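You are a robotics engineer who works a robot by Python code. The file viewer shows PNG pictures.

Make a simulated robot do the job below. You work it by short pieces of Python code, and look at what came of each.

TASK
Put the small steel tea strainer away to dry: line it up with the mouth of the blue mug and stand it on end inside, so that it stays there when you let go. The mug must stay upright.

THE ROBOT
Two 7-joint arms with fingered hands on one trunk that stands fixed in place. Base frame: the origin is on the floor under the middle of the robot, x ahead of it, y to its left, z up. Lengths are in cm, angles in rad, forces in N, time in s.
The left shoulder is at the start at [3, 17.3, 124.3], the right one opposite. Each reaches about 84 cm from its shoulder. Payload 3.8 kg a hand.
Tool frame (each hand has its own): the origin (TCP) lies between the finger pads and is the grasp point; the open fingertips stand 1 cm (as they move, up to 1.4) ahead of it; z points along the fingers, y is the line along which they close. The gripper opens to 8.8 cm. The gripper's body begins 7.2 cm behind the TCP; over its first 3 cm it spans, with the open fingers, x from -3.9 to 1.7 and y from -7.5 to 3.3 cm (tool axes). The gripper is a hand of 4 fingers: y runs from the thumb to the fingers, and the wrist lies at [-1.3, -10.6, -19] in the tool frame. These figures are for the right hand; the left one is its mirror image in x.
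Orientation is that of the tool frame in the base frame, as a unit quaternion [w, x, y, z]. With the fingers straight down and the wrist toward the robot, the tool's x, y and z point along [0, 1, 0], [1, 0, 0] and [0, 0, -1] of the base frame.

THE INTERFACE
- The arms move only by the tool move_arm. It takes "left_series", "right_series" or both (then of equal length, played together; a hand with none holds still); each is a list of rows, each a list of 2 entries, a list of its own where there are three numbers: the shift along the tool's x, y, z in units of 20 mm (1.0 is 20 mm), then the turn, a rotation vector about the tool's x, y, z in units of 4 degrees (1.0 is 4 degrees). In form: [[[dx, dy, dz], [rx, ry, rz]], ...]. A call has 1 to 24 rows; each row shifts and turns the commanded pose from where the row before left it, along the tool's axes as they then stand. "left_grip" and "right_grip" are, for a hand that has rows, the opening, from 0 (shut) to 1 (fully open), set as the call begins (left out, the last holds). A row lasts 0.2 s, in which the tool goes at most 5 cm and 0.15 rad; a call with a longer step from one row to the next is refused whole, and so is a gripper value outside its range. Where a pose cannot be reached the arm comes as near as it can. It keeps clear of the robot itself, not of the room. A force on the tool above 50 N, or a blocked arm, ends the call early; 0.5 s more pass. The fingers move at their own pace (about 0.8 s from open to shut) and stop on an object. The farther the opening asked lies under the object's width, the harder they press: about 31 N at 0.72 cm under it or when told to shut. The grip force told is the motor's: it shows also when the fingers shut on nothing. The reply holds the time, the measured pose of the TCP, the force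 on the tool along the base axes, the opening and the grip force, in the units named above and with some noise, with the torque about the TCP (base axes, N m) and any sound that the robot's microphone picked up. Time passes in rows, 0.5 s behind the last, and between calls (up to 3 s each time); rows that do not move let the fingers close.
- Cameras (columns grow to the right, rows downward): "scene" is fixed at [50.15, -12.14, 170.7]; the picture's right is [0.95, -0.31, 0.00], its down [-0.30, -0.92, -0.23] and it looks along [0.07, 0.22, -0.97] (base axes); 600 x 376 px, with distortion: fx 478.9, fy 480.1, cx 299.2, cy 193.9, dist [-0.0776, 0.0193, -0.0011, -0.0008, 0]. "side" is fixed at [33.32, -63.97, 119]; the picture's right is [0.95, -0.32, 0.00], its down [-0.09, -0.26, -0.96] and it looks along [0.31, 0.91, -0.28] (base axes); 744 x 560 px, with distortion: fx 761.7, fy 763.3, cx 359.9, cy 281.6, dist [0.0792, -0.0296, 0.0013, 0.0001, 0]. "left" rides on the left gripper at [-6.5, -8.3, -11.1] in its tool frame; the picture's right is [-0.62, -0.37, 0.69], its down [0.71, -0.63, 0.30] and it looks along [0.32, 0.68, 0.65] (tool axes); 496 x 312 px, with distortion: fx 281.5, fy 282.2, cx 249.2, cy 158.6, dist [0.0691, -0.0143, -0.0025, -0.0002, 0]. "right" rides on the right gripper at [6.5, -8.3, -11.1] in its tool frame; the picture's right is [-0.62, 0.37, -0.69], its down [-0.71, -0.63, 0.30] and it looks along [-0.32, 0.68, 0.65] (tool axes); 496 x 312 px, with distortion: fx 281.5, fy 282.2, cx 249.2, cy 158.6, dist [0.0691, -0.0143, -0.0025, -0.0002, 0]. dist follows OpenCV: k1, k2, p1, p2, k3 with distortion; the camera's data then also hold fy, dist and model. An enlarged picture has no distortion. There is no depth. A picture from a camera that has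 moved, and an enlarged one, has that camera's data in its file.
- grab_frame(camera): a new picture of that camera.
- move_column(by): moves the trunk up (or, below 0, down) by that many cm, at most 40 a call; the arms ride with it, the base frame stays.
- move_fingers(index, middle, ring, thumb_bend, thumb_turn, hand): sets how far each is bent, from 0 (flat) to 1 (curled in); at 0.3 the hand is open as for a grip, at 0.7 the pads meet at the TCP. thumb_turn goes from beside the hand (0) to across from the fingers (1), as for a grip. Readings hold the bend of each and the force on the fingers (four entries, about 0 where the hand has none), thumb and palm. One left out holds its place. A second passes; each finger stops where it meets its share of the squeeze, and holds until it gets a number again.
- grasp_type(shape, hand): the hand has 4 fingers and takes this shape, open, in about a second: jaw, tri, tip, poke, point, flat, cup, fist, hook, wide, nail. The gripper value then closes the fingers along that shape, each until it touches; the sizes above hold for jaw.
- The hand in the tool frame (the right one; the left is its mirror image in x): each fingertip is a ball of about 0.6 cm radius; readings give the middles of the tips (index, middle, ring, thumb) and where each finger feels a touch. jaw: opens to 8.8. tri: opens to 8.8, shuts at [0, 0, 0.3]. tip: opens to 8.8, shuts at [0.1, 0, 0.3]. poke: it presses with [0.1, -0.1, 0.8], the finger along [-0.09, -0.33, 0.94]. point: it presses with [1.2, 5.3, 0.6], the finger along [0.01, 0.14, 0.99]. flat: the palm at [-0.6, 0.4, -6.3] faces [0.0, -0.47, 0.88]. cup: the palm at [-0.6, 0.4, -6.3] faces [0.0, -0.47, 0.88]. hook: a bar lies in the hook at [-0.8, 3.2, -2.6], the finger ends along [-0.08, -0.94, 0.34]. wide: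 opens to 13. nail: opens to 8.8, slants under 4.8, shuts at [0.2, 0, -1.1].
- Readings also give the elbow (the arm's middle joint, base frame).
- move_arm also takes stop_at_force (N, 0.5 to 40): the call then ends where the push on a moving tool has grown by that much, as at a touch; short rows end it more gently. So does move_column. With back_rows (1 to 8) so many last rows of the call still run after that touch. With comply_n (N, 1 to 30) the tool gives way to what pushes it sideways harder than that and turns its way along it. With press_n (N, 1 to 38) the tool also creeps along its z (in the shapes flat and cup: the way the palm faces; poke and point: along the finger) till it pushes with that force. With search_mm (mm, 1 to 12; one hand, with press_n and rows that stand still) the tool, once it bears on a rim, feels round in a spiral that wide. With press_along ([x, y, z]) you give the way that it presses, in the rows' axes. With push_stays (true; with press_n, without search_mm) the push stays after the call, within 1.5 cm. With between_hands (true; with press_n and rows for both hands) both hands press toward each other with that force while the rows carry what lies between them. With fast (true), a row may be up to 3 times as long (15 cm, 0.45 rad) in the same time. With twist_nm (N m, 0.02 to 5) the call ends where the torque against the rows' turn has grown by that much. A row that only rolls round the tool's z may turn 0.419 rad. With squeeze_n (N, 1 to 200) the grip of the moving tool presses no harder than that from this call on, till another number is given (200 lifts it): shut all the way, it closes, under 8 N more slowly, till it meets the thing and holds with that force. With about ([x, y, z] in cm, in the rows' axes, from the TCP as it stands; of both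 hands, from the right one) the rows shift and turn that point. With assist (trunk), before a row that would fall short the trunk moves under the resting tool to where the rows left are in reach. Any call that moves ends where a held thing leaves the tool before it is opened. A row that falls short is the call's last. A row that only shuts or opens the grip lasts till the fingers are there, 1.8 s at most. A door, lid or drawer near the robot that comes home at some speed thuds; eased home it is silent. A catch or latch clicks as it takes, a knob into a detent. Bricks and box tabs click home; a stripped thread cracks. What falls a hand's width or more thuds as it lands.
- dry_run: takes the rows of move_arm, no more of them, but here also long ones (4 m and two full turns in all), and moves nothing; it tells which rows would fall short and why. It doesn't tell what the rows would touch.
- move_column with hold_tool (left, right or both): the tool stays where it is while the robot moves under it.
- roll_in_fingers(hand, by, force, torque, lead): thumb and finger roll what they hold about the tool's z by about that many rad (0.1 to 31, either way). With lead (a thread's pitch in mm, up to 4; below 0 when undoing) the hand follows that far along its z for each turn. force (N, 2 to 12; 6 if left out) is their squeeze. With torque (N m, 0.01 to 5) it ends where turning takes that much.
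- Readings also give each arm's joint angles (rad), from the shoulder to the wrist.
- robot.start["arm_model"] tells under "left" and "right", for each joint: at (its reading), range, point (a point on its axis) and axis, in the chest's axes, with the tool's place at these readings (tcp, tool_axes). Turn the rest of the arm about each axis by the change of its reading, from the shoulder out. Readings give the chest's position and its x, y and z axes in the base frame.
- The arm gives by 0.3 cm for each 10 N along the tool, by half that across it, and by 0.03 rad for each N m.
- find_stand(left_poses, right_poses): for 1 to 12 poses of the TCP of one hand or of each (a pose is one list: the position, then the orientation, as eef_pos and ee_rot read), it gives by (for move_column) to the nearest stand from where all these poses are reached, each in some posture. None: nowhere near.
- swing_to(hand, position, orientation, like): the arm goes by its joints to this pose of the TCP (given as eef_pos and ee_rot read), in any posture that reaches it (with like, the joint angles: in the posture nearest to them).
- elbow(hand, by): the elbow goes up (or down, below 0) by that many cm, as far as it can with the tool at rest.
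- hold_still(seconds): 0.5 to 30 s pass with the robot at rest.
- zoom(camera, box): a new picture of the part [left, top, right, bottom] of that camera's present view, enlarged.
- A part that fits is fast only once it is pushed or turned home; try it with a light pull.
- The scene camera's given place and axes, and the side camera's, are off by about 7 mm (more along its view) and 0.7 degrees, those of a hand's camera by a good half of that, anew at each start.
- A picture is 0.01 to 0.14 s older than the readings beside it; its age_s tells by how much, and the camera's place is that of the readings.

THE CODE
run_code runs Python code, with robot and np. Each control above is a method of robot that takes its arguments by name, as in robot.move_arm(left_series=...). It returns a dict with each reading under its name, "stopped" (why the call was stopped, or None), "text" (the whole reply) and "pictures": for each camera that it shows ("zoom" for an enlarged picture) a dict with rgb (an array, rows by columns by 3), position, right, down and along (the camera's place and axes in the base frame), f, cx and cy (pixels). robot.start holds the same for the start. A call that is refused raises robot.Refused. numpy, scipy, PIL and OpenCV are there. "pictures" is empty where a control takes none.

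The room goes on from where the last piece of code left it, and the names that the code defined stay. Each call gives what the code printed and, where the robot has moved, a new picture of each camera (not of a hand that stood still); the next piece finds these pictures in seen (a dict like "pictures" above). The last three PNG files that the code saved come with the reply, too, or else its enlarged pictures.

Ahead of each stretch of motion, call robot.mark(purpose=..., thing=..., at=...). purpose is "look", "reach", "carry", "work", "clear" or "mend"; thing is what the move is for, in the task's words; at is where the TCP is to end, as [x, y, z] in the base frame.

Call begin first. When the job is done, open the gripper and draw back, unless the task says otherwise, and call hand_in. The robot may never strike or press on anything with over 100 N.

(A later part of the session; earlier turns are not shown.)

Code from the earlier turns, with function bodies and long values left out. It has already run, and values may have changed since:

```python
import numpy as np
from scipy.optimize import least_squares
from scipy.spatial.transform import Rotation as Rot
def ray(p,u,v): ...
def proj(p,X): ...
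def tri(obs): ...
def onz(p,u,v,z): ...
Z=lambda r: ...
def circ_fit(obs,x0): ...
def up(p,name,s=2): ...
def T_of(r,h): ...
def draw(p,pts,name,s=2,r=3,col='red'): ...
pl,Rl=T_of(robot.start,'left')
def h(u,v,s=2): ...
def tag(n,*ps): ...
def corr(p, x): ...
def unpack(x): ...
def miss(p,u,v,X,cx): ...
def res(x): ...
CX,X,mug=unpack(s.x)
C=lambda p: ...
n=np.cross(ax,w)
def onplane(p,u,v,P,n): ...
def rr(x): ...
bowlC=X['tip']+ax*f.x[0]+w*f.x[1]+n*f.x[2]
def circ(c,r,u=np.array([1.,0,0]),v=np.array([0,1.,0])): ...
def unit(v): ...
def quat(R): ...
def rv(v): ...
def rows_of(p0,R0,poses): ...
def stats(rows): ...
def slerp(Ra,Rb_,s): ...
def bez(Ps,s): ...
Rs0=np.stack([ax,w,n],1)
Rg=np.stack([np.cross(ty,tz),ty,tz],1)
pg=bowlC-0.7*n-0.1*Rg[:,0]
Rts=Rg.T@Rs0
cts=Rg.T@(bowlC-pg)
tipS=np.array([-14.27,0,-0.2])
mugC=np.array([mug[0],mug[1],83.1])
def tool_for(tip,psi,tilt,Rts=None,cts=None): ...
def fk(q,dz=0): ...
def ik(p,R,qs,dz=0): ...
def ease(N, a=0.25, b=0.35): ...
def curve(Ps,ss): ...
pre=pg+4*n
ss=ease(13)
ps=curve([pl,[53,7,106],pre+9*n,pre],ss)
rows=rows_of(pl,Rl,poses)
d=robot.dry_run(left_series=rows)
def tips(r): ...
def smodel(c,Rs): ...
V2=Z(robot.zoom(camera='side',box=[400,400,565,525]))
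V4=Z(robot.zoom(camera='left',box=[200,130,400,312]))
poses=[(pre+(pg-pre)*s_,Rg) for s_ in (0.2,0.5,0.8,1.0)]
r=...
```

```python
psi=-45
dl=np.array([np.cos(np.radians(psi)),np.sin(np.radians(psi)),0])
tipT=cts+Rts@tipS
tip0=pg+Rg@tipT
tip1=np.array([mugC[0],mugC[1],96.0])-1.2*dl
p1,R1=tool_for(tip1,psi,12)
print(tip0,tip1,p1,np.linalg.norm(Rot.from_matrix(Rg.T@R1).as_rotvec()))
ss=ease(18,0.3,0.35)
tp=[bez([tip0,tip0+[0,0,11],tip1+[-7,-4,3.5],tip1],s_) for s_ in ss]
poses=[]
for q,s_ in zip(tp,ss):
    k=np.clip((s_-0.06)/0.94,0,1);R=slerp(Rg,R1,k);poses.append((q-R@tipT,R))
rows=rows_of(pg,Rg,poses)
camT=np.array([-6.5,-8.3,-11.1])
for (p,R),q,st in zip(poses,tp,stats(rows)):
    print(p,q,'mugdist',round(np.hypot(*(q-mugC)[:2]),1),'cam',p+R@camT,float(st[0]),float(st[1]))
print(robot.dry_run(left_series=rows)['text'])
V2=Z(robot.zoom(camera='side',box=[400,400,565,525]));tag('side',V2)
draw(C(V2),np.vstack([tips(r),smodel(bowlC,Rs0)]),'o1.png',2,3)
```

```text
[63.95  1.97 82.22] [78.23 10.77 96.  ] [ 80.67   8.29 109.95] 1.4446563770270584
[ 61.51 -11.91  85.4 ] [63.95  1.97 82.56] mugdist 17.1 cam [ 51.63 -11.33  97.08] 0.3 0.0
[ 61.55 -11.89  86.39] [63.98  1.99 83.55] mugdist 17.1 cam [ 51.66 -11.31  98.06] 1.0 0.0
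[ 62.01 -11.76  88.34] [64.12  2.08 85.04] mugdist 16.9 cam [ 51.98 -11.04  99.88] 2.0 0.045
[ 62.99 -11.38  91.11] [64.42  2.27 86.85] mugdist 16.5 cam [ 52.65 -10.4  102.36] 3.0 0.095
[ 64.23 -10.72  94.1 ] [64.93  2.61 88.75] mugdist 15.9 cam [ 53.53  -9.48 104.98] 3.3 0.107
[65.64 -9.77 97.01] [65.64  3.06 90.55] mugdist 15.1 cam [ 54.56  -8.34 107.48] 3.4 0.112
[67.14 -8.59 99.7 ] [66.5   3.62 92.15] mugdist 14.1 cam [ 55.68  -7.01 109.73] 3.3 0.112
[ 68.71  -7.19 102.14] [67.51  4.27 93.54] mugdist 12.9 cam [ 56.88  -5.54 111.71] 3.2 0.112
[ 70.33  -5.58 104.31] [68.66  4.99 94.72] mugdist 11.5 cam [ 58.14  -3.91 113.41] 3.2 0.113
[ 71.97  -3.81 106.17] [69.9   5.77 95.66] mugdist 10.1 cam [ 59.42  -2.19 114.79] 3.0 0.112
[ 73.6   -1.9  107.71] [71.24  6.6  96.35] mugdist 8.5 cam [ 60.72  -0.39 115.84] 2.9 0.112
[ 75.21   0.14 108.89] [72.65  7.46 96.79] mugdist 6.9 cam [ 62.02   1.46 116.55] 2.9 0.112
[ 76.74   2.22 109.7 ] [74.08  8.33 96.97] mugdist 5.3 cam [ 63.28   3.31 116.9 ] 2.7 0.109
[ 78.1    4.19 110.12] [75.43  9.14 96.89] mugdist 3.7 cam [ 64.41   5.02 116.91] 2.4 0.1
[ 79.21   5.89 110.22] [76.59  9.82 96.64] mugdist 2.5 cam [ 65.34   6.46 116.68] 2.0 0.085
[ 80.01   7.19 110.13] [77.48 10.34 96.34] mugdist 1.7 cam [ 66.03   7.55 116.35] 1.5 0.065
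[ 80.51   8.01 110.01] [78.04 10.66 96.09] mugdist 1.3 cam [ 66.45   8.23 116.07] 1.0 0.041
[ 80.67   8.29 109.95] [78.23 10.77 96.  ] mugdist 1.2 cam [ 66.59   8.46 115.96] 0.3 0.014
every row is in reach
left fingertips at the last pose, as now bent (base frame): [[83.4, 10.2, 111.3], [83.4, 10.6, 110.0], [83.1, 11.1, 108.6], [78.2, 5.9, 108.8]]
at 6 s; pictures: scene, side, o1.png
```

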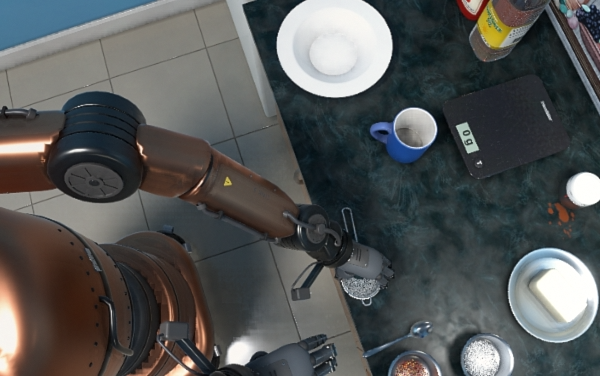

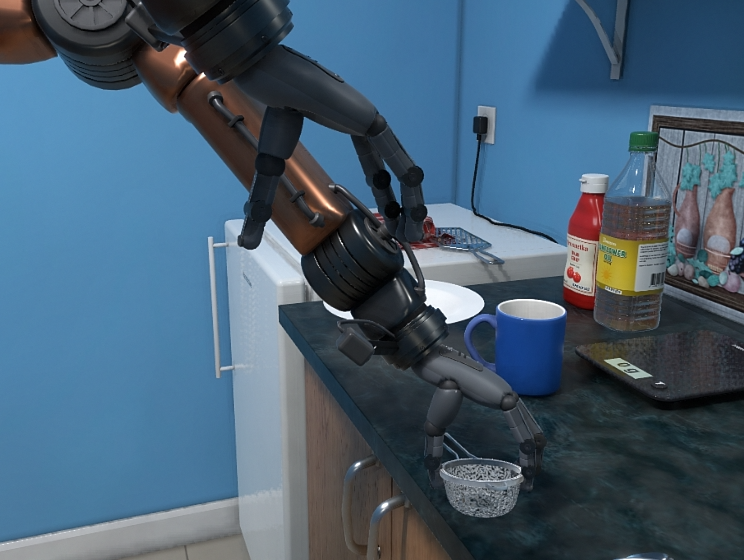

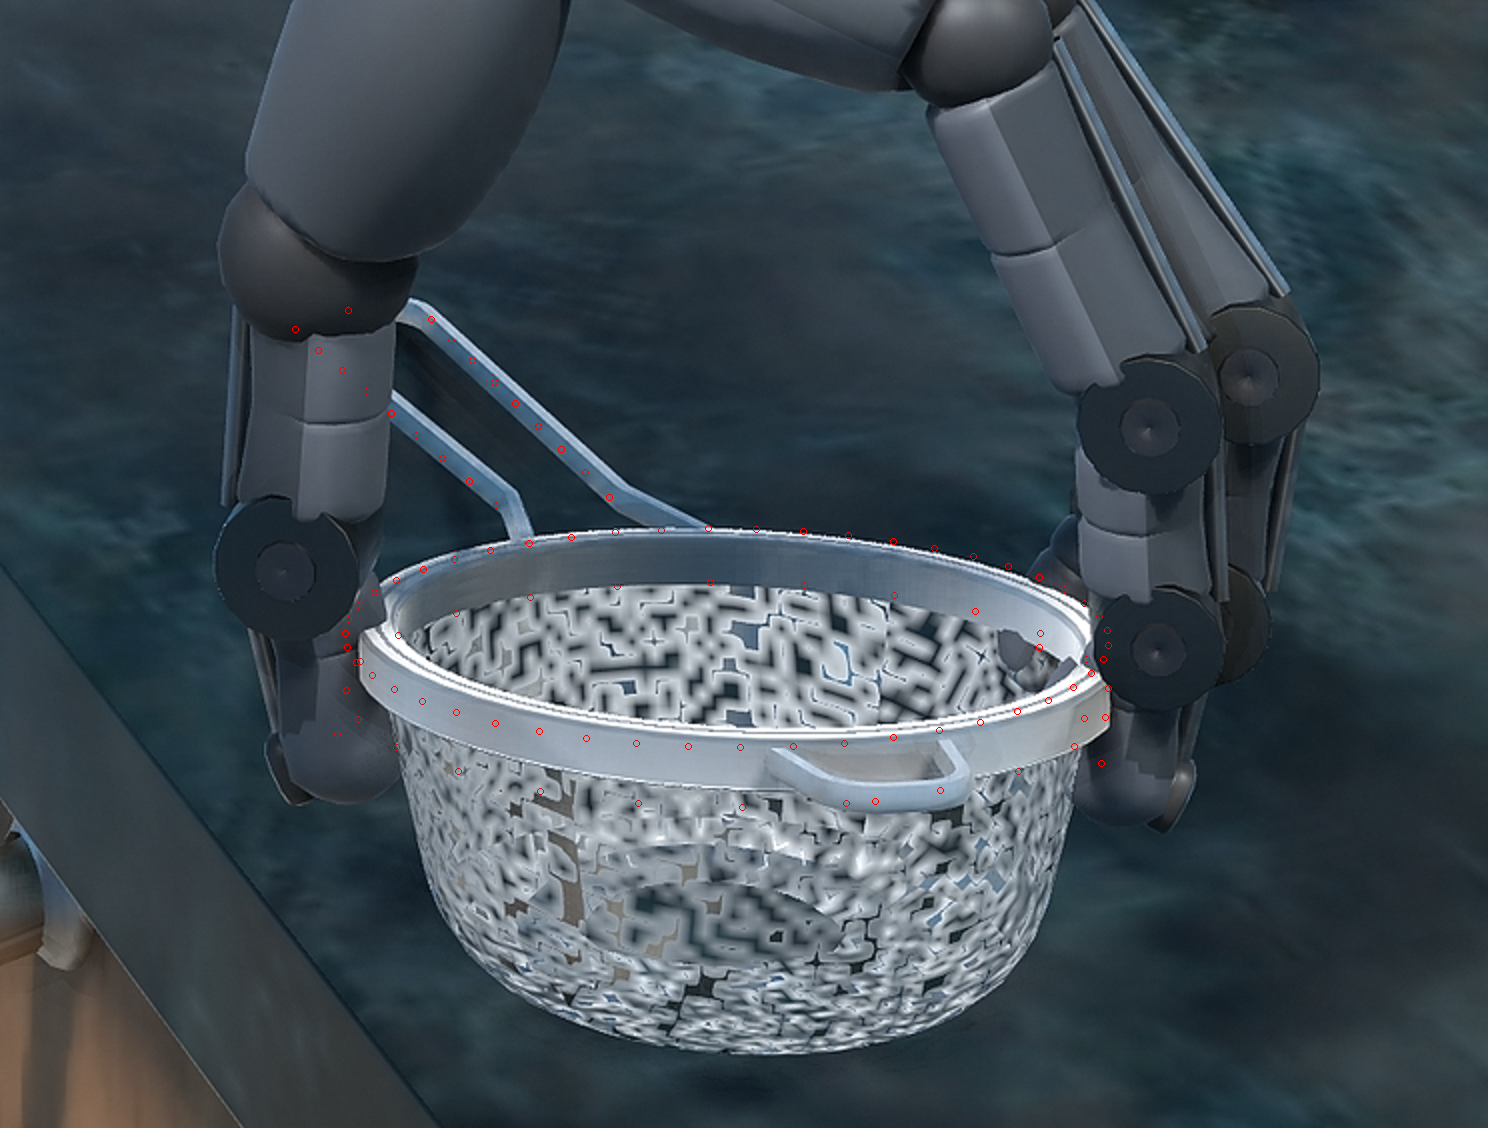

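```python
robot.mark(purpose='carry',thing='small steel tea strainer',at=[float(v) for v in p1])
r=robot.move_arm(left_series=rows);print(r['text']);print(p1,np.array(quat(R1)))
```

```text
t: 10.4
left_eef_pos: [80.69, 8.43, 109.8]
left_ee_rot: [0.611, 0.401, 0.666, -0.151]
left_ft_force: [0.2, 0.5, -0.3]
left_torque: [0.01, -0.01, 0.02]
left_finger_gap: 5.65
left_gripper_force: 10.1
left_shape: jaw
left_bend: [0.44, 0.44, 0.48, 0.45, 1.0]
left_finger forces: [4.9, 3.6, 1.5, 0.0, 9.4, 0.0]
left_fingertips: [[-0.48, 3.51, 0.34], [1.0, 3.41, 0.32], [2.3, 3.15, 0.05], [-0.06, -3.46, 0.3]]
left_touch: [[-0.39, 3.25, 0.1], [0.74, 3.13, 0.22], [2.04, 2.8, -0.05], [0.26, -3.07, -0.01]]
left_joint angles: [-0.009, 1.396, -0.147, 0.899, -0.284, -0.719, 1.216]
left_elbow: [35.49, 18.34, 126.62]
right_eef_pos: [46.41, -17.92, 108.84]
right_ee_rot: [0.0, 0.707, 0.707, 0.0]
right_ft_force: [-1.1, 0.4, -0.4]
right_torque: [0.02, -0.01, -0.01]
right_finger_gap: 8.79
right_gripper_force: 0.0
right_shape: jaw
right_bend: [0.3, 0.3, 0.3, 0.3, 0.97]
right_finger forces: [0.0, 0.0, 0.0, 0.0, 0.1, 0.1]
right_fingertips: [[0.54, 4.93, 0.29], [-0.93, 4.99, 0.27], [-2.34, 4.96, 0.02], [0.02, -5.0, 0.11]]
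right_joint angles: [-0.063, 0.393, -0.089, 2.258, -2.217, 0.3, 2.028]
right_elbow: [18.6, -26.42, 151.63]
left joints allow a turn about the tool's z of: [0.524, -1.396]
trunk travel left (down, up): [-25.1, 33.9]
chest position: [0.05, 0.08, 124.43]
chest axes: [[1.0, 0.0, -0.0005], [0.0, 1.0, 0.0], [0.0005, 0.0, 1.0]]
[ 80.67   8.29 109.95] [ 0.61  0.4   0.67 -0.15]
at 10 s; pictures: scene, left, side
```

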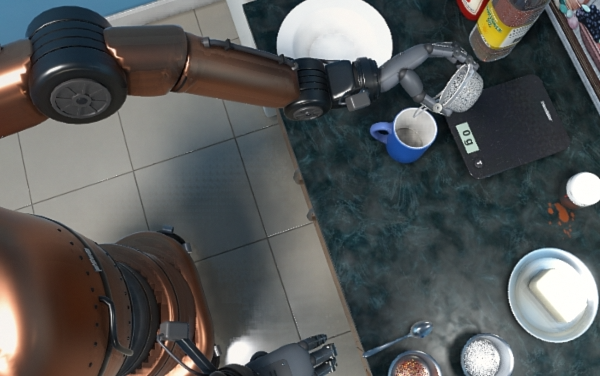

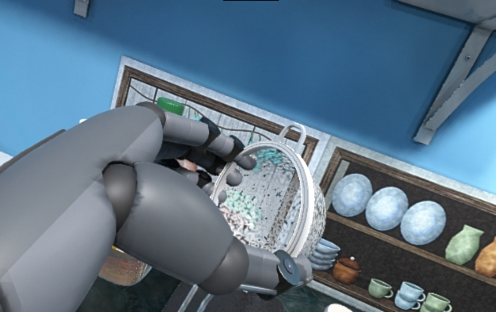

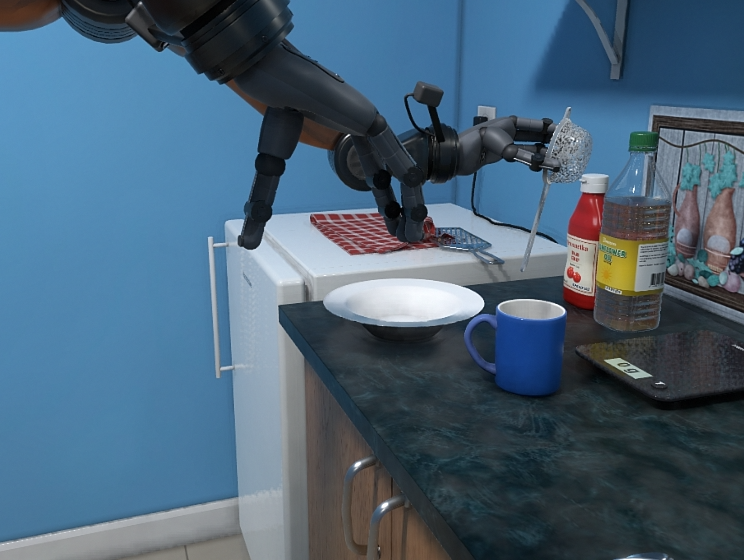

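```python
pm,Rm=T_of(r,'left')
W1=Z(robot.zoom(camera='scene',box=[385,45,505,155]));tag('scene',W1)
W2=Z(robot.zoom(camera='side',box=[470,95,630,330]));tag('side',W2)
W4=Z(robot.zoom(camera='left',box=[160,110,350,312]));tag('left',W4)
mod=np.vstack([tips(r),smodel(pm+Rm@cts,Rm@Rts),circ([mug[0],mug[1],mug[2]],3.56)[::2]])
draw(C(W1),mod,'o1.png',3,2);draw(C(W2),mod,'o2.png',2,2);draw(C(W4),mod,'o3.png',3,2)
print(pm+Rm@tipT)
```

```text
[78.28 10.94 95.85]
at 10 s; pictures: o1.png, o2.png, o3.png
```

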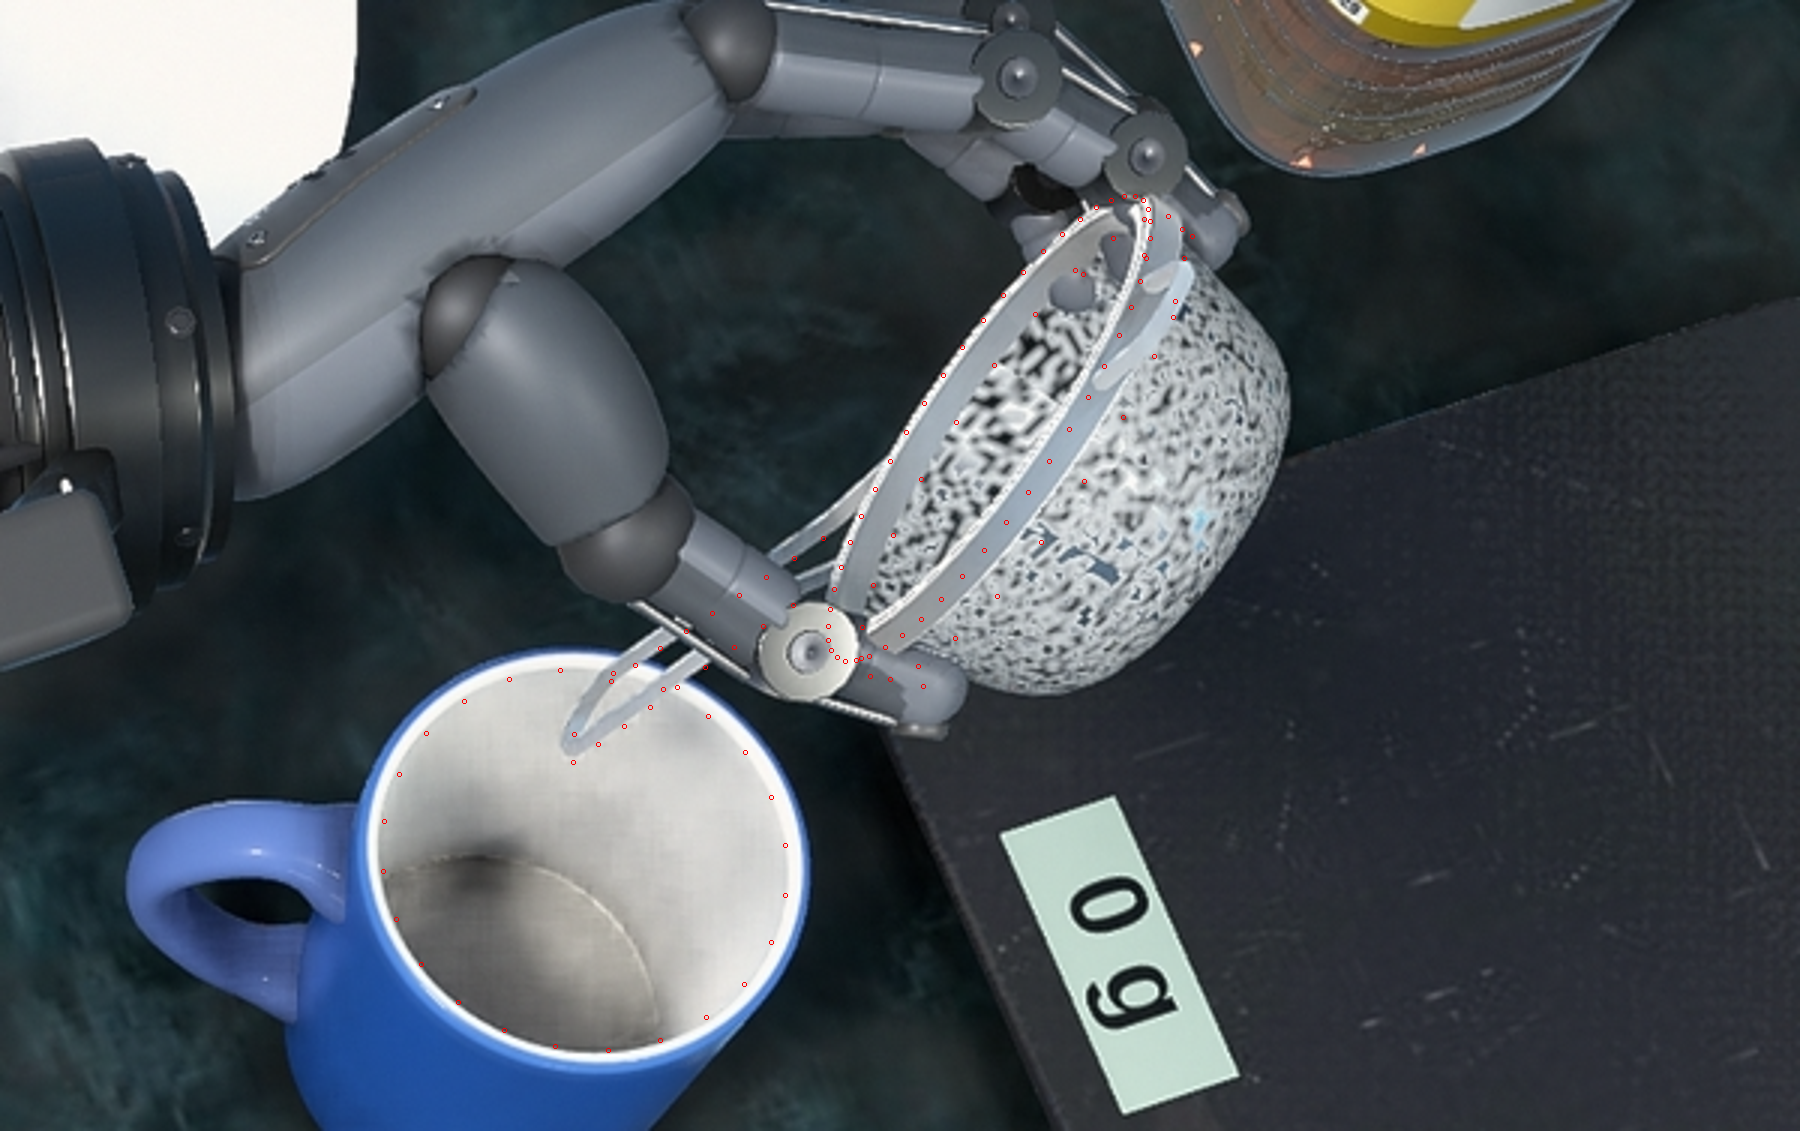

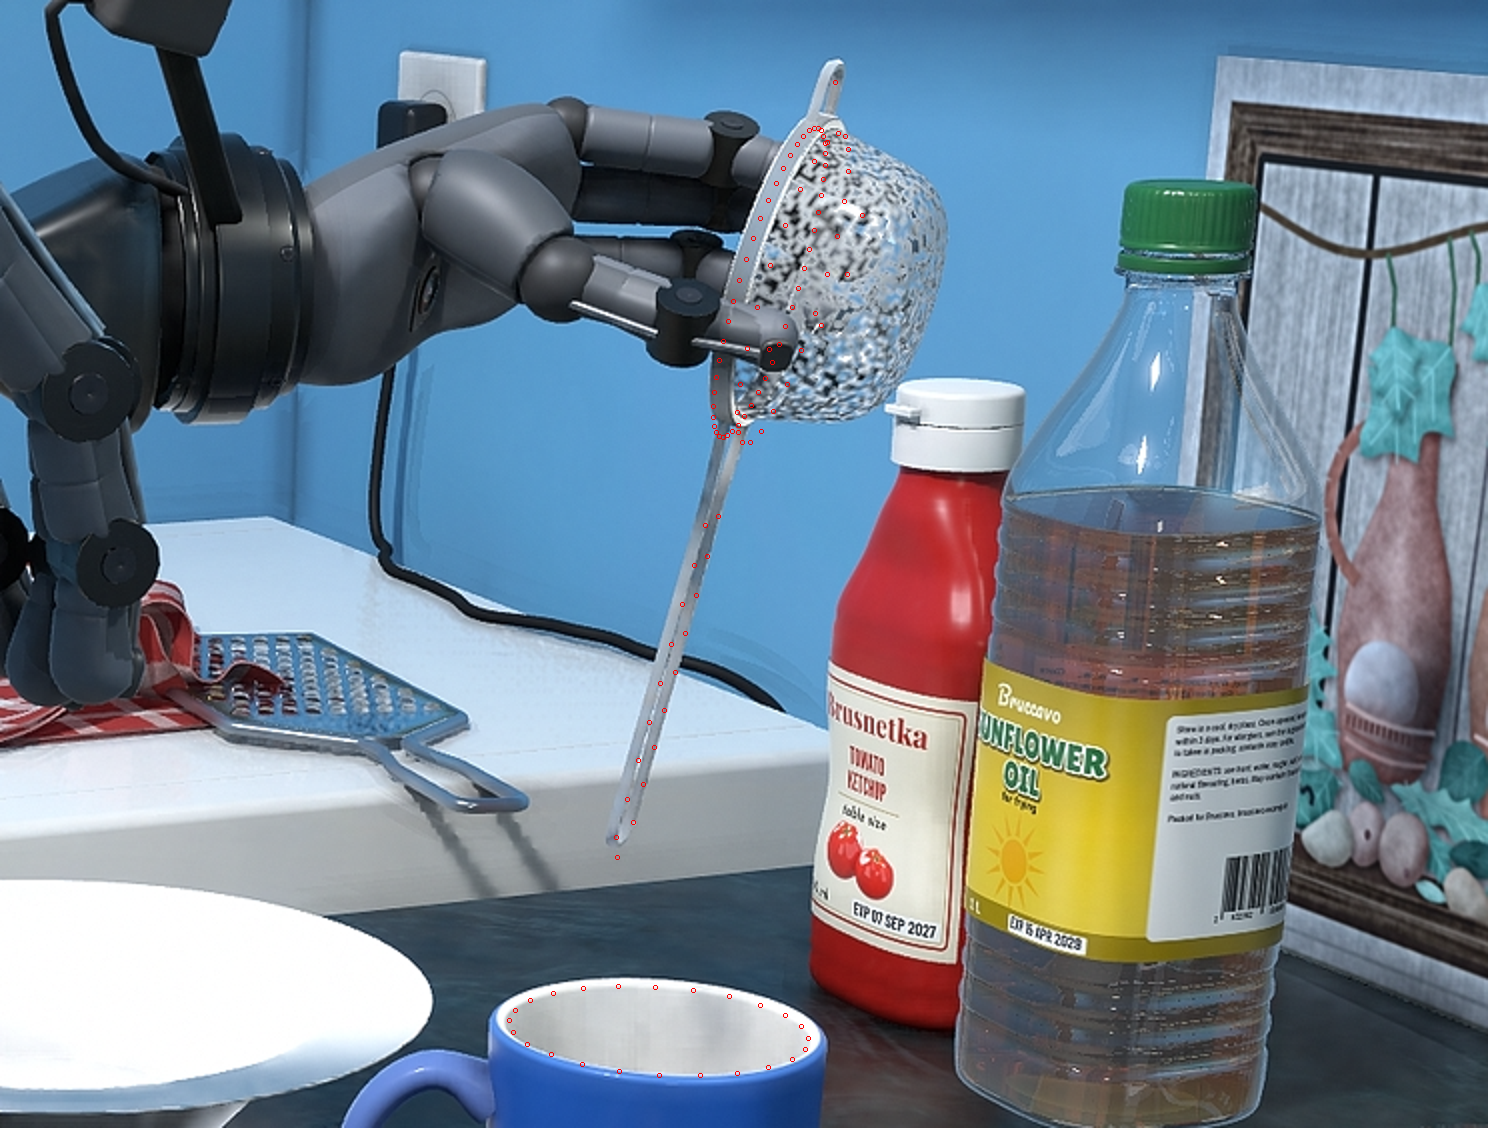

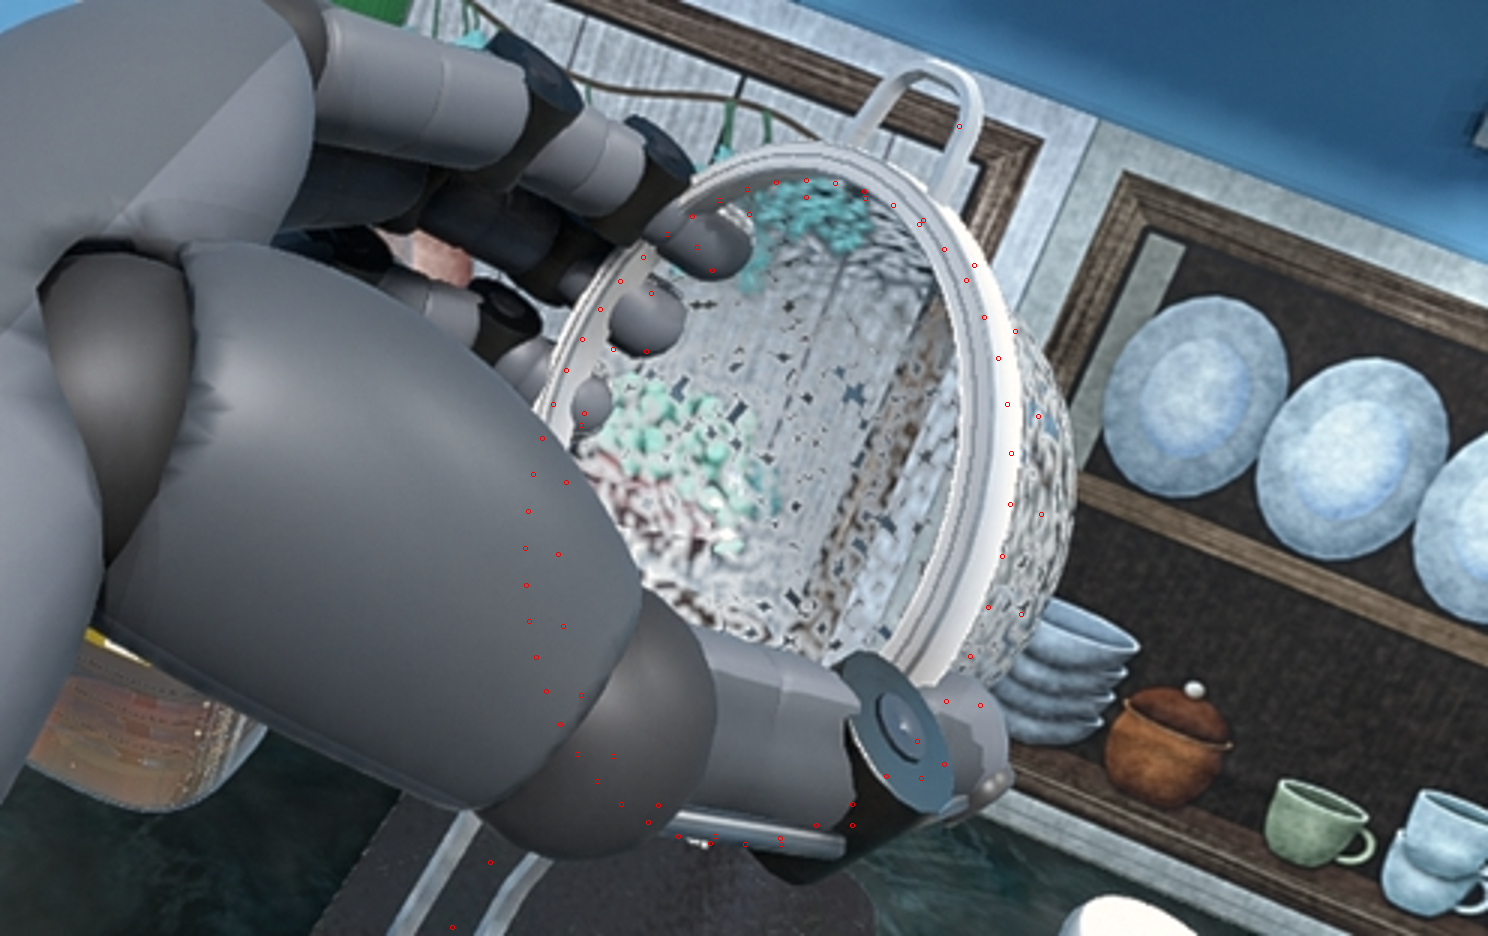

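```python
tipW,e1=tri([(C(W1),*h(570,748,3)),(C(W2),*h(615,843))]);hookW,e2=tri([(C(W1),*h(1165,312,3)),(C(W2),*h(836,65))])
print(tipW,e1,hookW,e2,np.linalg.norm(hookW-tipW),'tilt',np.degrees(np.arccos(unit(hookW-tipW)[2])),'off',tipW-mugC)
assert np.hypot(*(tipW-mugC)[:2])<2
robot.mark(purpose='carry',thing='small steel tea strainer',at=[float(v) for v in pm+[0,0,-11]])
r=robot.move_column(by=-11);print(r['text'])
for c in ('scene','side'): robot.grab_frame(camera=c)
```

```text
[77.93 10.51 96.46] [0.02, 0.02] [ 80.8    7.99 114.76] [0.1, 0.1] 18.68630311963173 tilt 11.787541301937221 off [-1.15  0.59 13.36]
t: 12.4
left_eef_pos: [80.68, 8.31, 98.91]
left_ee_rot: [0.61, 0.401, 0.666, -0.152]
left_ft_force: [0.1, 0.2, 0.2]
left_torque: [-0.03, -0.02, 0.05]
left_finger_gap: 5.65
left_gripper_force: 9.4
left_shape: jaw
left_bend: [0.44, 0.44, 0.48, 0.45, 0.99]
left_finger forces: [5.3, 3.3, 1.3, 0.0, 9.3, 0.0]
left_fingertips: [[-0.48, 3.51, 0.34], [0.93, 3.46, 0.29], [2.3, 3.15, 0.05], [-0.06, -3.46, 0.3]]
left_touch: [[-0.37, 3.19, 0.12], [0.84, 3.04, 0.19], [1.99, 2.78, -0.08], [0.13, -3.02, 0.1]]
left_joint angles: [-0.021, 1.395, -0.169, 0.901, -0.274, -0.716, 1.23]
left_elbow: [35.48, 18.2, 115.47]
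right_eef_pos: [46.33, -18.0, 98.02]
right_ee_rot: [0.0, 0.707, 0.707, 0.0]
right_ft_force: [-0.5, 0.9, -0.2]
right_torque: [0.02, -0.03, 0.02]
right_finger_gap: 8.79
right_gripper_force: 0.0
right_shape: jaw
right_bend: [0.3, 0.3, 0.3, 0.3, 0.97]
right_finger forces: [0.1, 0.1, 0.0, 0.1, 0.1, 0.1]
right_fingertips: [[0.54, 4.93, 0.29], [-0.93, 4.99, 0.27], [-2.34, 4.96, 0.02], [0.02, -5.0, 0.11]]
right_joint angles: [-0.07, 0.389, -0.096, 2.26, -2.208, 0.297, 2.021]
right_elbow: [18.48, -26.38, 140.55]
trunk travel left (down, up): [-14.1, 44.9]
chest position: [0.16, 0.03, 113.48]
chest axes: [[1.0, 0.0, -0.0003], [0.0, 1.0, 0.0001], [0.0003, -0.0001, 1.0]]
at 12 s; pictures: scene, right, left, side
```

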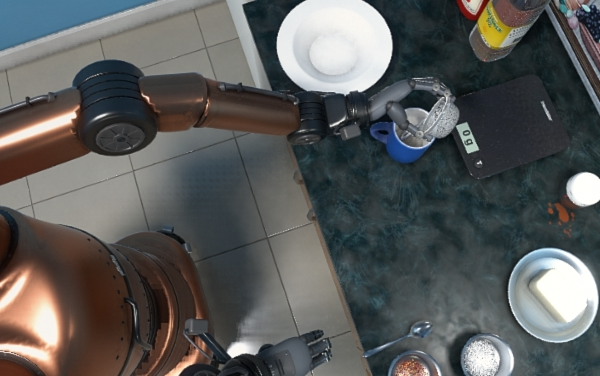

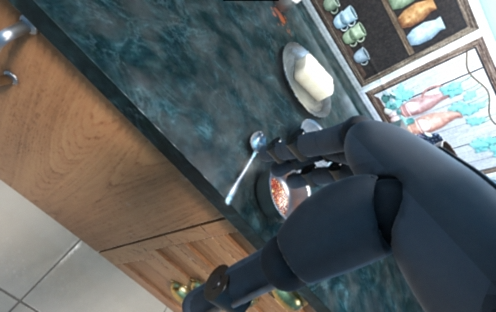

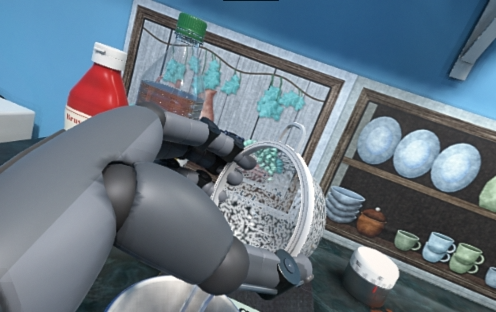

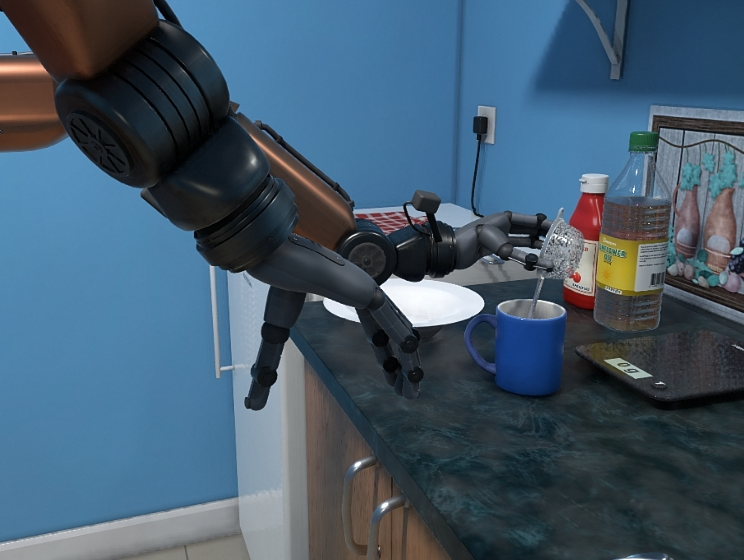

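```python
aW=unit(hookW-tipW);nW=Rm@Rts[:,2];nW=unit(nW-aW*(nW@aW));RsW=np.stack([aW,np.cross(nW,aW),nW],1)
cW=tipW+RsW@np.array([14.12,0.08,0.2])
Rts2=Rm.T@RsW;cts2=Rm.T@(cW-pm);print(cts,cts2)
tipS=np.array([-14.12,-0.08,-0.2])
prof=np.array([(0,3.6),(0.55,3.6),(0.56,3.3),(1,3.25),(1.5,3.15),(2,3.03),(2.5,2.88),(2.75,2.73),(3.0,2.55),(3.4,2.0),(3.7,1.0)])
dd=np.linspace(0,3.7,60);tt_=np.linspace(0,2*np.pi,120)
bowl=np.array([[np.interp(d_,prof[:,0],prof[:,1])*np.cos(a),np.interp(d_,prof[:,0],prof[:,1])*np.sin(a),-d_] for d_ in dd for a in tt_])
wires=np.array([[-13.4+k*0.2,sg*(0.7 if k<40 else 0.6+(k-40)*0.04),-.35] for k in range(52) for sg in(-1,1)])
def rimdist(P):
    P=np.atleast_2d(P);return np.hypot(np.hypot(P[:,0]-mugC[0],P[:,1]-mugC[1])-3.78,np.maximum(P[:,2]-91.8,0))-0.22
ft=np.array(r['left_fingertips']);fo=np.array(robot.start['left_fingertips'])
for off in (2.4,2.8):
  for tilt in (24,25,26,27,28,29,30):
    p,R=tool_for(np.array([mugC[0],mugC[1],83.3])-off*dl,psi,tilt,Rts2,cts2)
    B=p+(cts2+bowl@Rts2.T)@R.T;Wr=p+(cts2+wires@Rts2.T)@R.T
    knuck=np.array([[3.0,4.2,-1.8],[3.2,4.5,-3.5],[3.2,2.5,-6.5]])
    print(off,tilt,p,'bowl',round(rimdist(B).min(),2),'wire',round(rimdist(Wr[Wr[:,2]>88]).min(),2),'tips',rimdist(p+ft@R.T)-0.6,rimdist(p+fo@R.T)-0.6,rimdist(p+knuck@R.T)-0.8)
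pc,Rc=T_of(r,'left')
Y1=Z(robot.zoom(camera='scene',box=[375,80,475,170]));tag('scene',Y1)
Y2=Z(robot.zoom(camera='side',box=[470,195,610,345]));tag('side',Y2)
mod=np.vstack([tips(r),smodel(pc+Rc@cts2,Rc@Rts2),circ([mug[0],mug[1],mug[2]],3.56)[::2]])
draw(C(Y1),mod,'o1.png',2,2);draw(C(Y2),mod,'o2.png',2,2)
```

```text
[ 0.1  0.  -0.7] [-0.41 -0.1  -0.84]
2.4 24 [81.96  7.46 95.61] bowl 0.67 wire 1.6 tips [4.67 3.47 2.21 2.11] [5.46 4.5  3.62 2.11] [2.51 3.12 3.5 ]
2.4 25 [82.11  7.31 95.5 ] bowl 0.58 wire 1.44 tips [4.63 3.44 2.19 2.06] [5.44 4.49 3.62 2.1 ] [2.48 3.08 3.48]
2.4 26 [82.26  7.16 95.39] bowl 0.51 wire 1.27 tips [4.59 3.41 2.17 2.02] [5.42 4.49 3.63 2.1 ] [2.45 3.05 3.46]
2.4 27 [82.41  7.01 95.27] bowl 0.44 wire 1.1 tips [4.57 3.4  2.16 1.99] [5.4  4.49 3.64 2.1 ] [2.42 3.01 3.45]
2.4 28 [82.56  6.87 95.15] bowl 0.37 wire 0.93 tips [4.55 3.39 2.15 1.98] [5.39 4.49 3.65 2.11] [2.4  2.97 3.43]
2.4 29 [82.71  6.72 95.03] bowl 0.31 wire 0.76 tips [4.54 3.39 2.16 1.97] [5.39 4.5  3.67 2.13] [2.38 2.94 3.41]
2.4 30 [82.85  6.58 94.9 ] bowl 0.25 wire 0.59 tips [4.53 3.39 2.18 1.98] [5.39 4.52 3.7  2.16] [2.36 2.9  3.4 ]
2.8 24 [81.68  7.75 95.61] bowl 0.62 wire 1.91 tips [4.55 3.35 2.11 2.02] [5.34 4.37 3.49 1.99] [2.47 3.13 3.57]
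2.8 25 [81.83  7.6  95.5 ] bowl 0.53 wire 1.75 tips [4.5  3.31 2.06 1.96] [5.3  4.34 3.48 1.96] [2.43 3.09 3.54]
2.8 26 [81.98  7.45 95.39] bowl 0.43 wire 1.59 tips [4.45 3.27 2.03 1.9 ] [5.27 4.33 3.47 1.94] [2.39 3.04 3.51]
2.8 27 [82.13  7.3  95.27] bowl 0.35 wire 1.42 tips [4.41 3.23 2.   1.85] [5.24 4.31 3.47 1.93] [2.35 3.   3.48]
2.8 28 [82.28  7.15 95.15] bowl 0.27 wire 1.25 tips [4.38 3.21 1.98 1.81] [5.22 4.31 3.47 1.93] [2.32 2.95 3.46]
2.8 29 [82.42  7.   95.03] bowl 0.2 wire 1.08 tips [4.35 3.19 1.97 1.78] [5.2  4.31 3.48 1.93] [2.28 2.91 3.44]
2.8 30 [82.57  6.86 94.9 ] bowl 0.13 wire 0.9 tips [4.33 3.18 1.97 1.77] [5.19 4.31 3.5  1.95] [2.26 2.87 3.41]
at 12 s; pictures: o1.png, o2.png
```

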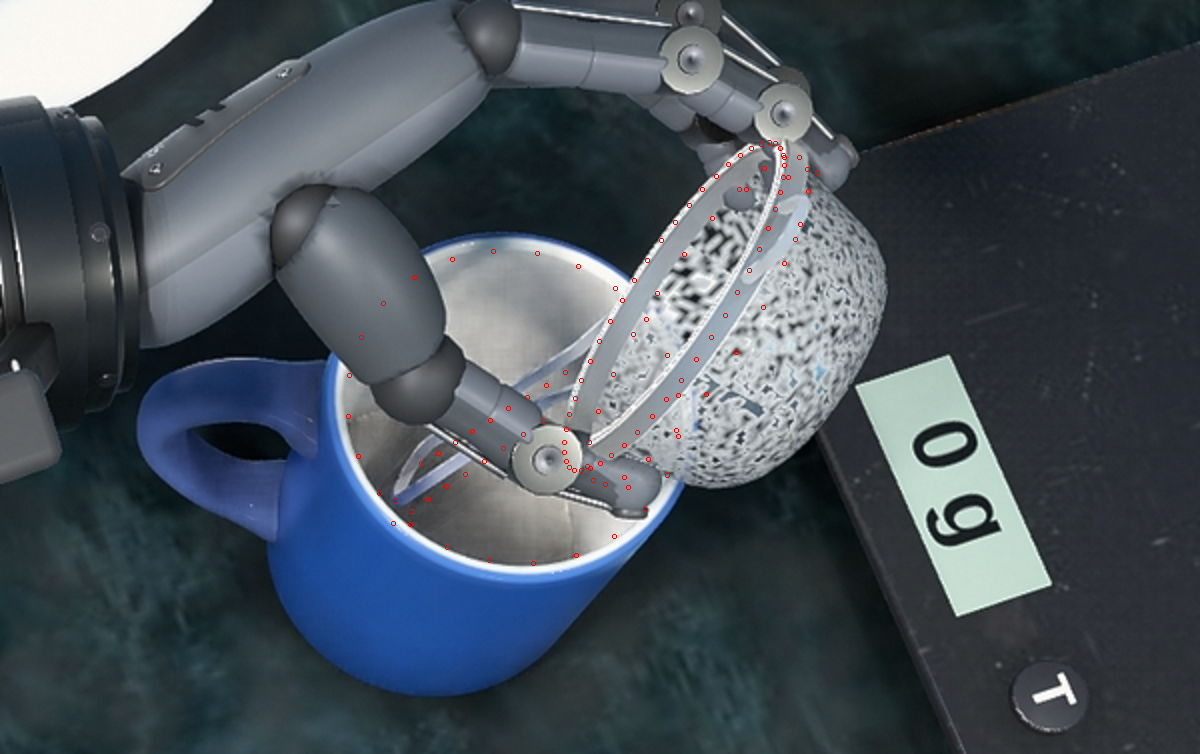

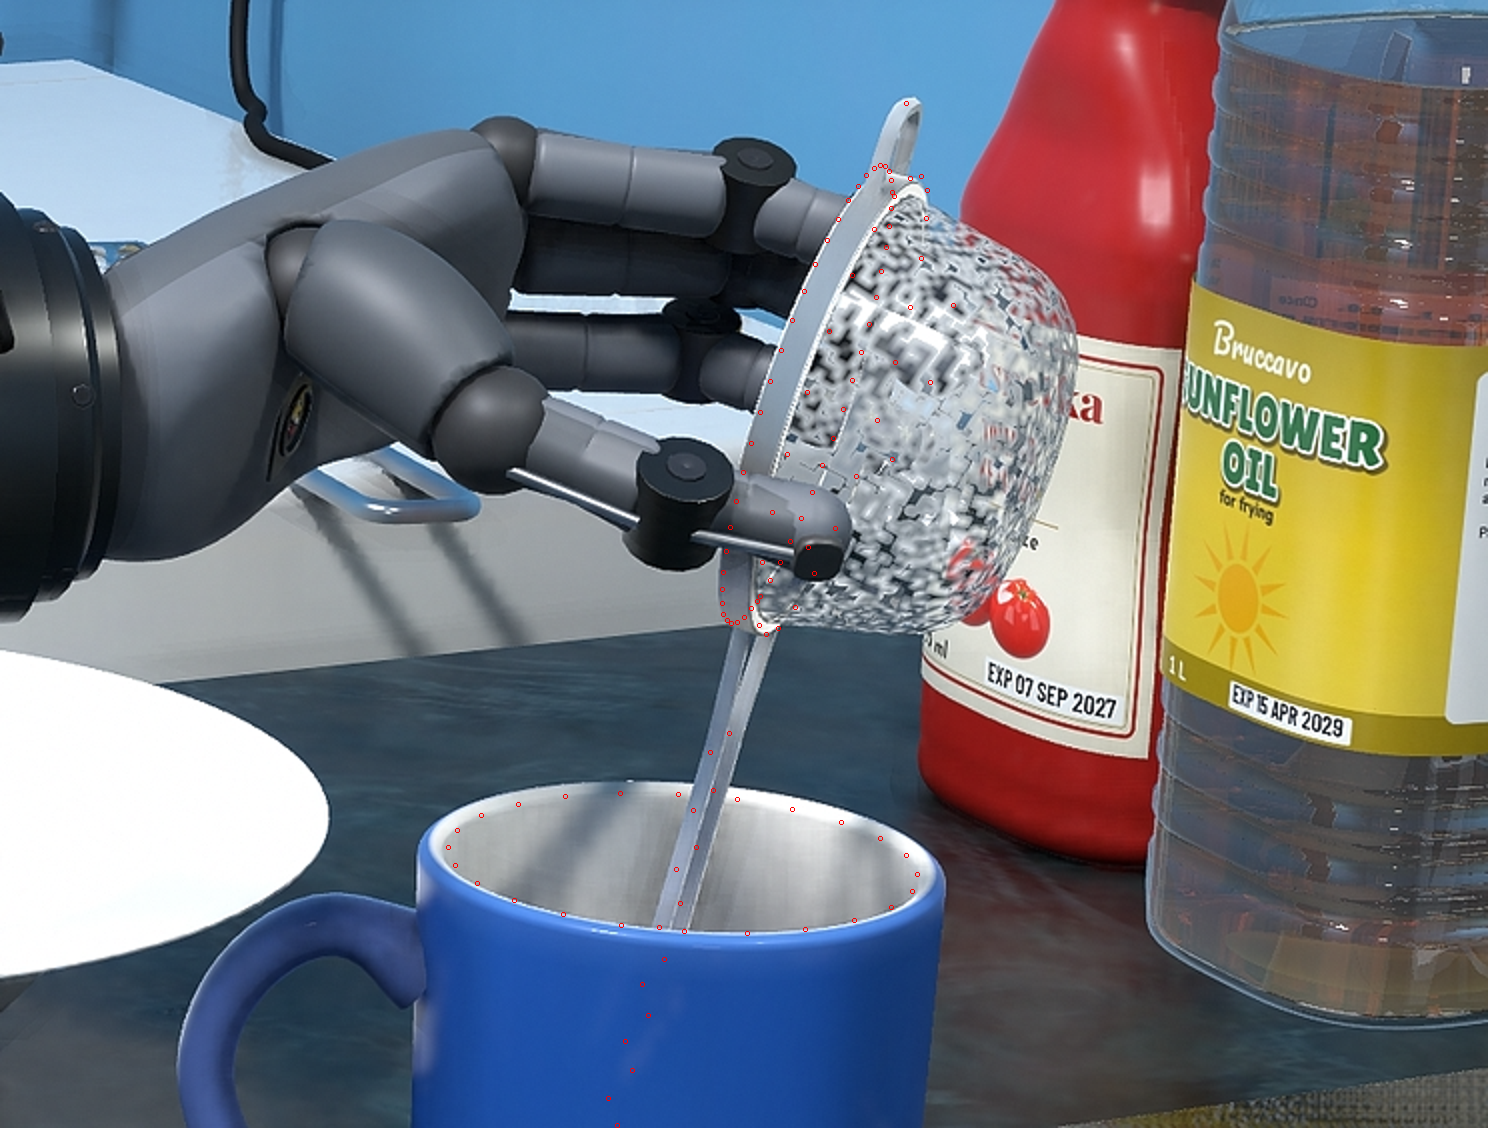

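```python
hk,e=tri([(C(Y1),*h(793,228)),(C(Y2),*h(912,103))])
def rf(x):
    tp_=x[:3];hk_=x[3:]
    r_=list(miss(Y1,*h(399,497),tp_,CX))+list(miss(Y1,*h(793,228),hk_,CX))+list(miss(Y2,*h(912,103),hk_,CX))+[np.linalg.norm(tp_-hk_)-18.8]
    o,d_=ray(C(Y2),*h(674,928));r_.append((tp_-o)@unit(np.cross(d_,hk_-tp_)))
    return r_
f=least_squares(rf,np.r_[tipW-[0,0,11],hookW-[0,0,11]]);print(f.x,f.fun,'old',pc+Rc@(cts2+Rts2@tipS))
tipN=0.6*f.x[:3]+0.4*(pc+Rc@(cts2+Rts2@tipS));hookN=0.6*f.x[3:]+0.4*(pc+Rc@(cts2+Rts2@np.array([4.68,-.08,-.2])))
aW=unit(hookN-tipN);nW=Rc@Rts[:,2];nW=unit(nW-aW*(nW@aW));RsW=np.stack([aW,np.cross(nW,aW),nW],1)
cW=tipN-RsW@tipS;Rts3=Rc.T@RsW;cts3=Rc.T@(cW-pc);tipT3=cts3+Rts3@tipS
tipF=np.array([mugC[0],mugC[1],83.35])-2.8*dl
pF,RF=tool_for(tipF,psi,29.5,Rts3,cts3)
ss=ease(9,0.25,0.55)
poses=[]
for s_ in ss:
    R=slerp(Rc,RF,min(1,s_*1.03));q=bez([tipN,tipF+[0,0,0.9],tipF],s_);poses.append((q-R@tipT3,R))
    p=poses[-1][0];print(p,q,round(rimdist(p+(cts3+bowl@Rts3.T)@R.T).min(),2))
rows=rows_of(pc,Rc,poses);d=robot.dry_run(left_series=rows);print(d['text'])
if 'every row is in reach' in d['text'] and np.linalg.norm(tipN-(tipW-[0,0,11]))<0.8:
    robot.mark(purpose='carry',thing='small steel tea strainer',at=[float(v) for v in pF])
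    r=robot.move_arm(left_series=rows,stop_at_force=2.5);print(r['text']);print(pF,np.array(quat(RF)))
```

```text
[ 78.07  10.47  85.49  80.96   8.07 103.91] [ 0.02  0.01  0.08  0.01 -0.07  0.02  0.01 -0.03] old [77.89 10.39 85.58]
[80.74  8.29 98.72] [77.91 10.59 85.39] 3.86
[80.91  8.21 98.23] [77.7  10.93 85.06] 3.32
[81.14  8.06 97.63] [77.49 11.27 84.7 ] 2.67
[81.4   7.84 97.02] [77.33 11.53 84.35] 2.02
[81.7   7.56 96.41] [77.21 11.73 84.02] 1.39
[82.    7.27 95.84] [77.14 11.84 83.74] 0.86
[82.25  6.99 95.38] [77.11 11.89 83.53] 0.47
[82.41  6.81 95.1 ] [77.1  11.9  83.39] 0.25
[82.41  6.82 95.05] [77.1  11.9  83.35] 0.21
every row is in reach
left fingertips at the last pose, as now bent (base frame): [[85.4, 8.3, 96.1], [85.2, 9.2, 95.0], [84.5, 9.9, 93.9], [79.8, 4.8, 94.0]]
t: 14.8
left_eef_pos: [82.44, 6.81, 95.0]
left_ee_rot: [0.489, 0.451, 0.738, -0.115]
left_ft_force: [-0.1, -0.8, -1.1]
left_torque: [-0.01, -0.02, -0.01]
left_finger_gap: 5.63
left_gripper_force: 10.1
left_shape: jaw
left_bend: [0.44, 0.44, 0.48, 0.45, 0.99]
left_finger forces: [5.3, 3.3, 1.3, 0.1, 9.2, 0.1]
left_fingertips: [[-0.48, 3.51, 0.34], [0.93, 3.46, 0.29], [2.3, 3.15, 0.05], [-0.06, -3.46, 0.3]]
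left_touch: [[-0.44, 3.2, 0.01], [0.8, 3.13, 0.24], [2.03, 2.81, -0.1], [0.11, -3.07, 0.13]]
left_joint angles: [-0.073, 1.48, -0.25, 0.679, -0.236, -0.33, 1.115]
left_elbow: [35.35, 15.79, 113.48]
right_eef_pos: [46.37, -17.97, 97.91]
right_ee_rot: [0.0, 0.707, 0.707, 0.0]
right_ft_force: [0.5, 0.4, 0.2]
right_torque: [0.0, -0.01, -0.02]
right_finger_gap: 8.79
right_gripper_force: 0.1
right_shape: jaw
right_bend: [0.3, 0.3, 0.3, 0.3, 0.97]
right_finger forces: [0.1, 0.1, 0.0, 0.0, 0.0, 0.0]
right_fingertips: [[0.54, 4.93, 0.29], [-0.93, 4.99, 0.27], [-2.34, 4.96, 0.02], [0.02, -5.0, 0.11]]
right_joint angles: [-0.07, 0.389, -0.096, 2.26, -2.21, 0.297, 2.023]
right_elbow: [18.51, -26.35, 140.25]
left joints allow a turn about the tool's z of: [0.349, -0.698]
trunk travel left (down, up): [-14.1, 44.9]
chest position: [0.18, 0.04, 113.47]
chest axes: [[1.0, 0.0, -0.0004], [0.0, 1.0, 0.0], [0.0004, 0.0, 1.0]]
[82.41  6.82 95.05] [ 0.49  0.45  0.74 -0.12]
at 15 s; pictures: scene, left, side
```

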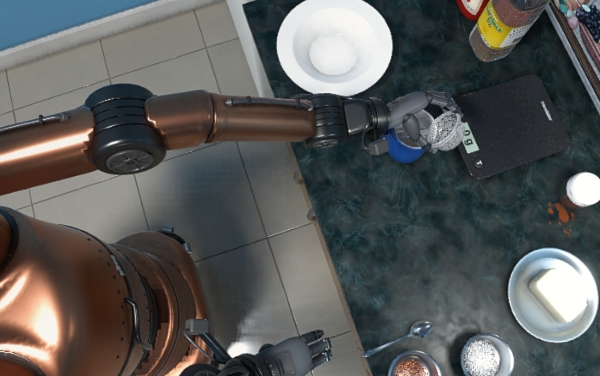

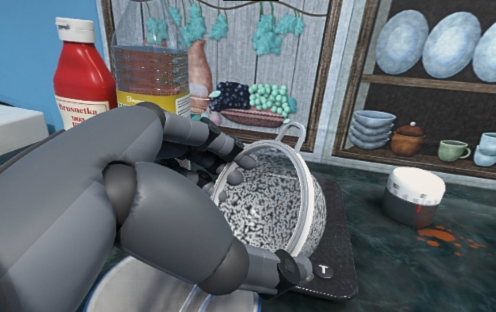

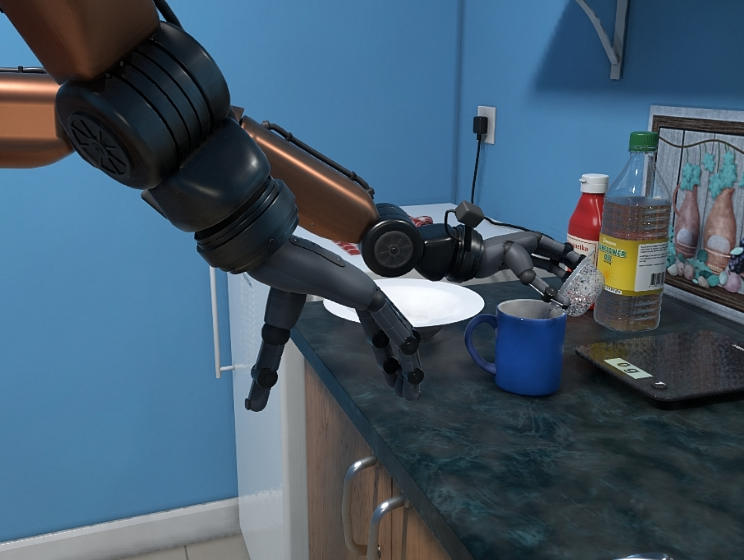

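```python
pc,Rc=T_of(r,'left')
Y1=Z(robot.zoom(camera='scene',box=[375,85,475,170]));tag('scene',Y1)
Y2=Z(robot.zoom(camera='side',box=[485,235,620,345]));tag('side',Y2)
Y4=Z(robot.zoom(camera='left',box=[70,200,300,312]));tag('left',Y4)
mod=np.vstack([smodel(pc+Rc@cts3,Rc@Rts3),circ([mug[0],mug[1],mug[2]],3.56)[::2]])
draw(C(Y1),mod,'o1.png',2,2);draw(C(Y2),mod,'o2.png',2,2);up(Y4,'o3.png',2)
```

```text
at 15 s; pictures: o1.png, o2.png, o3.png
```

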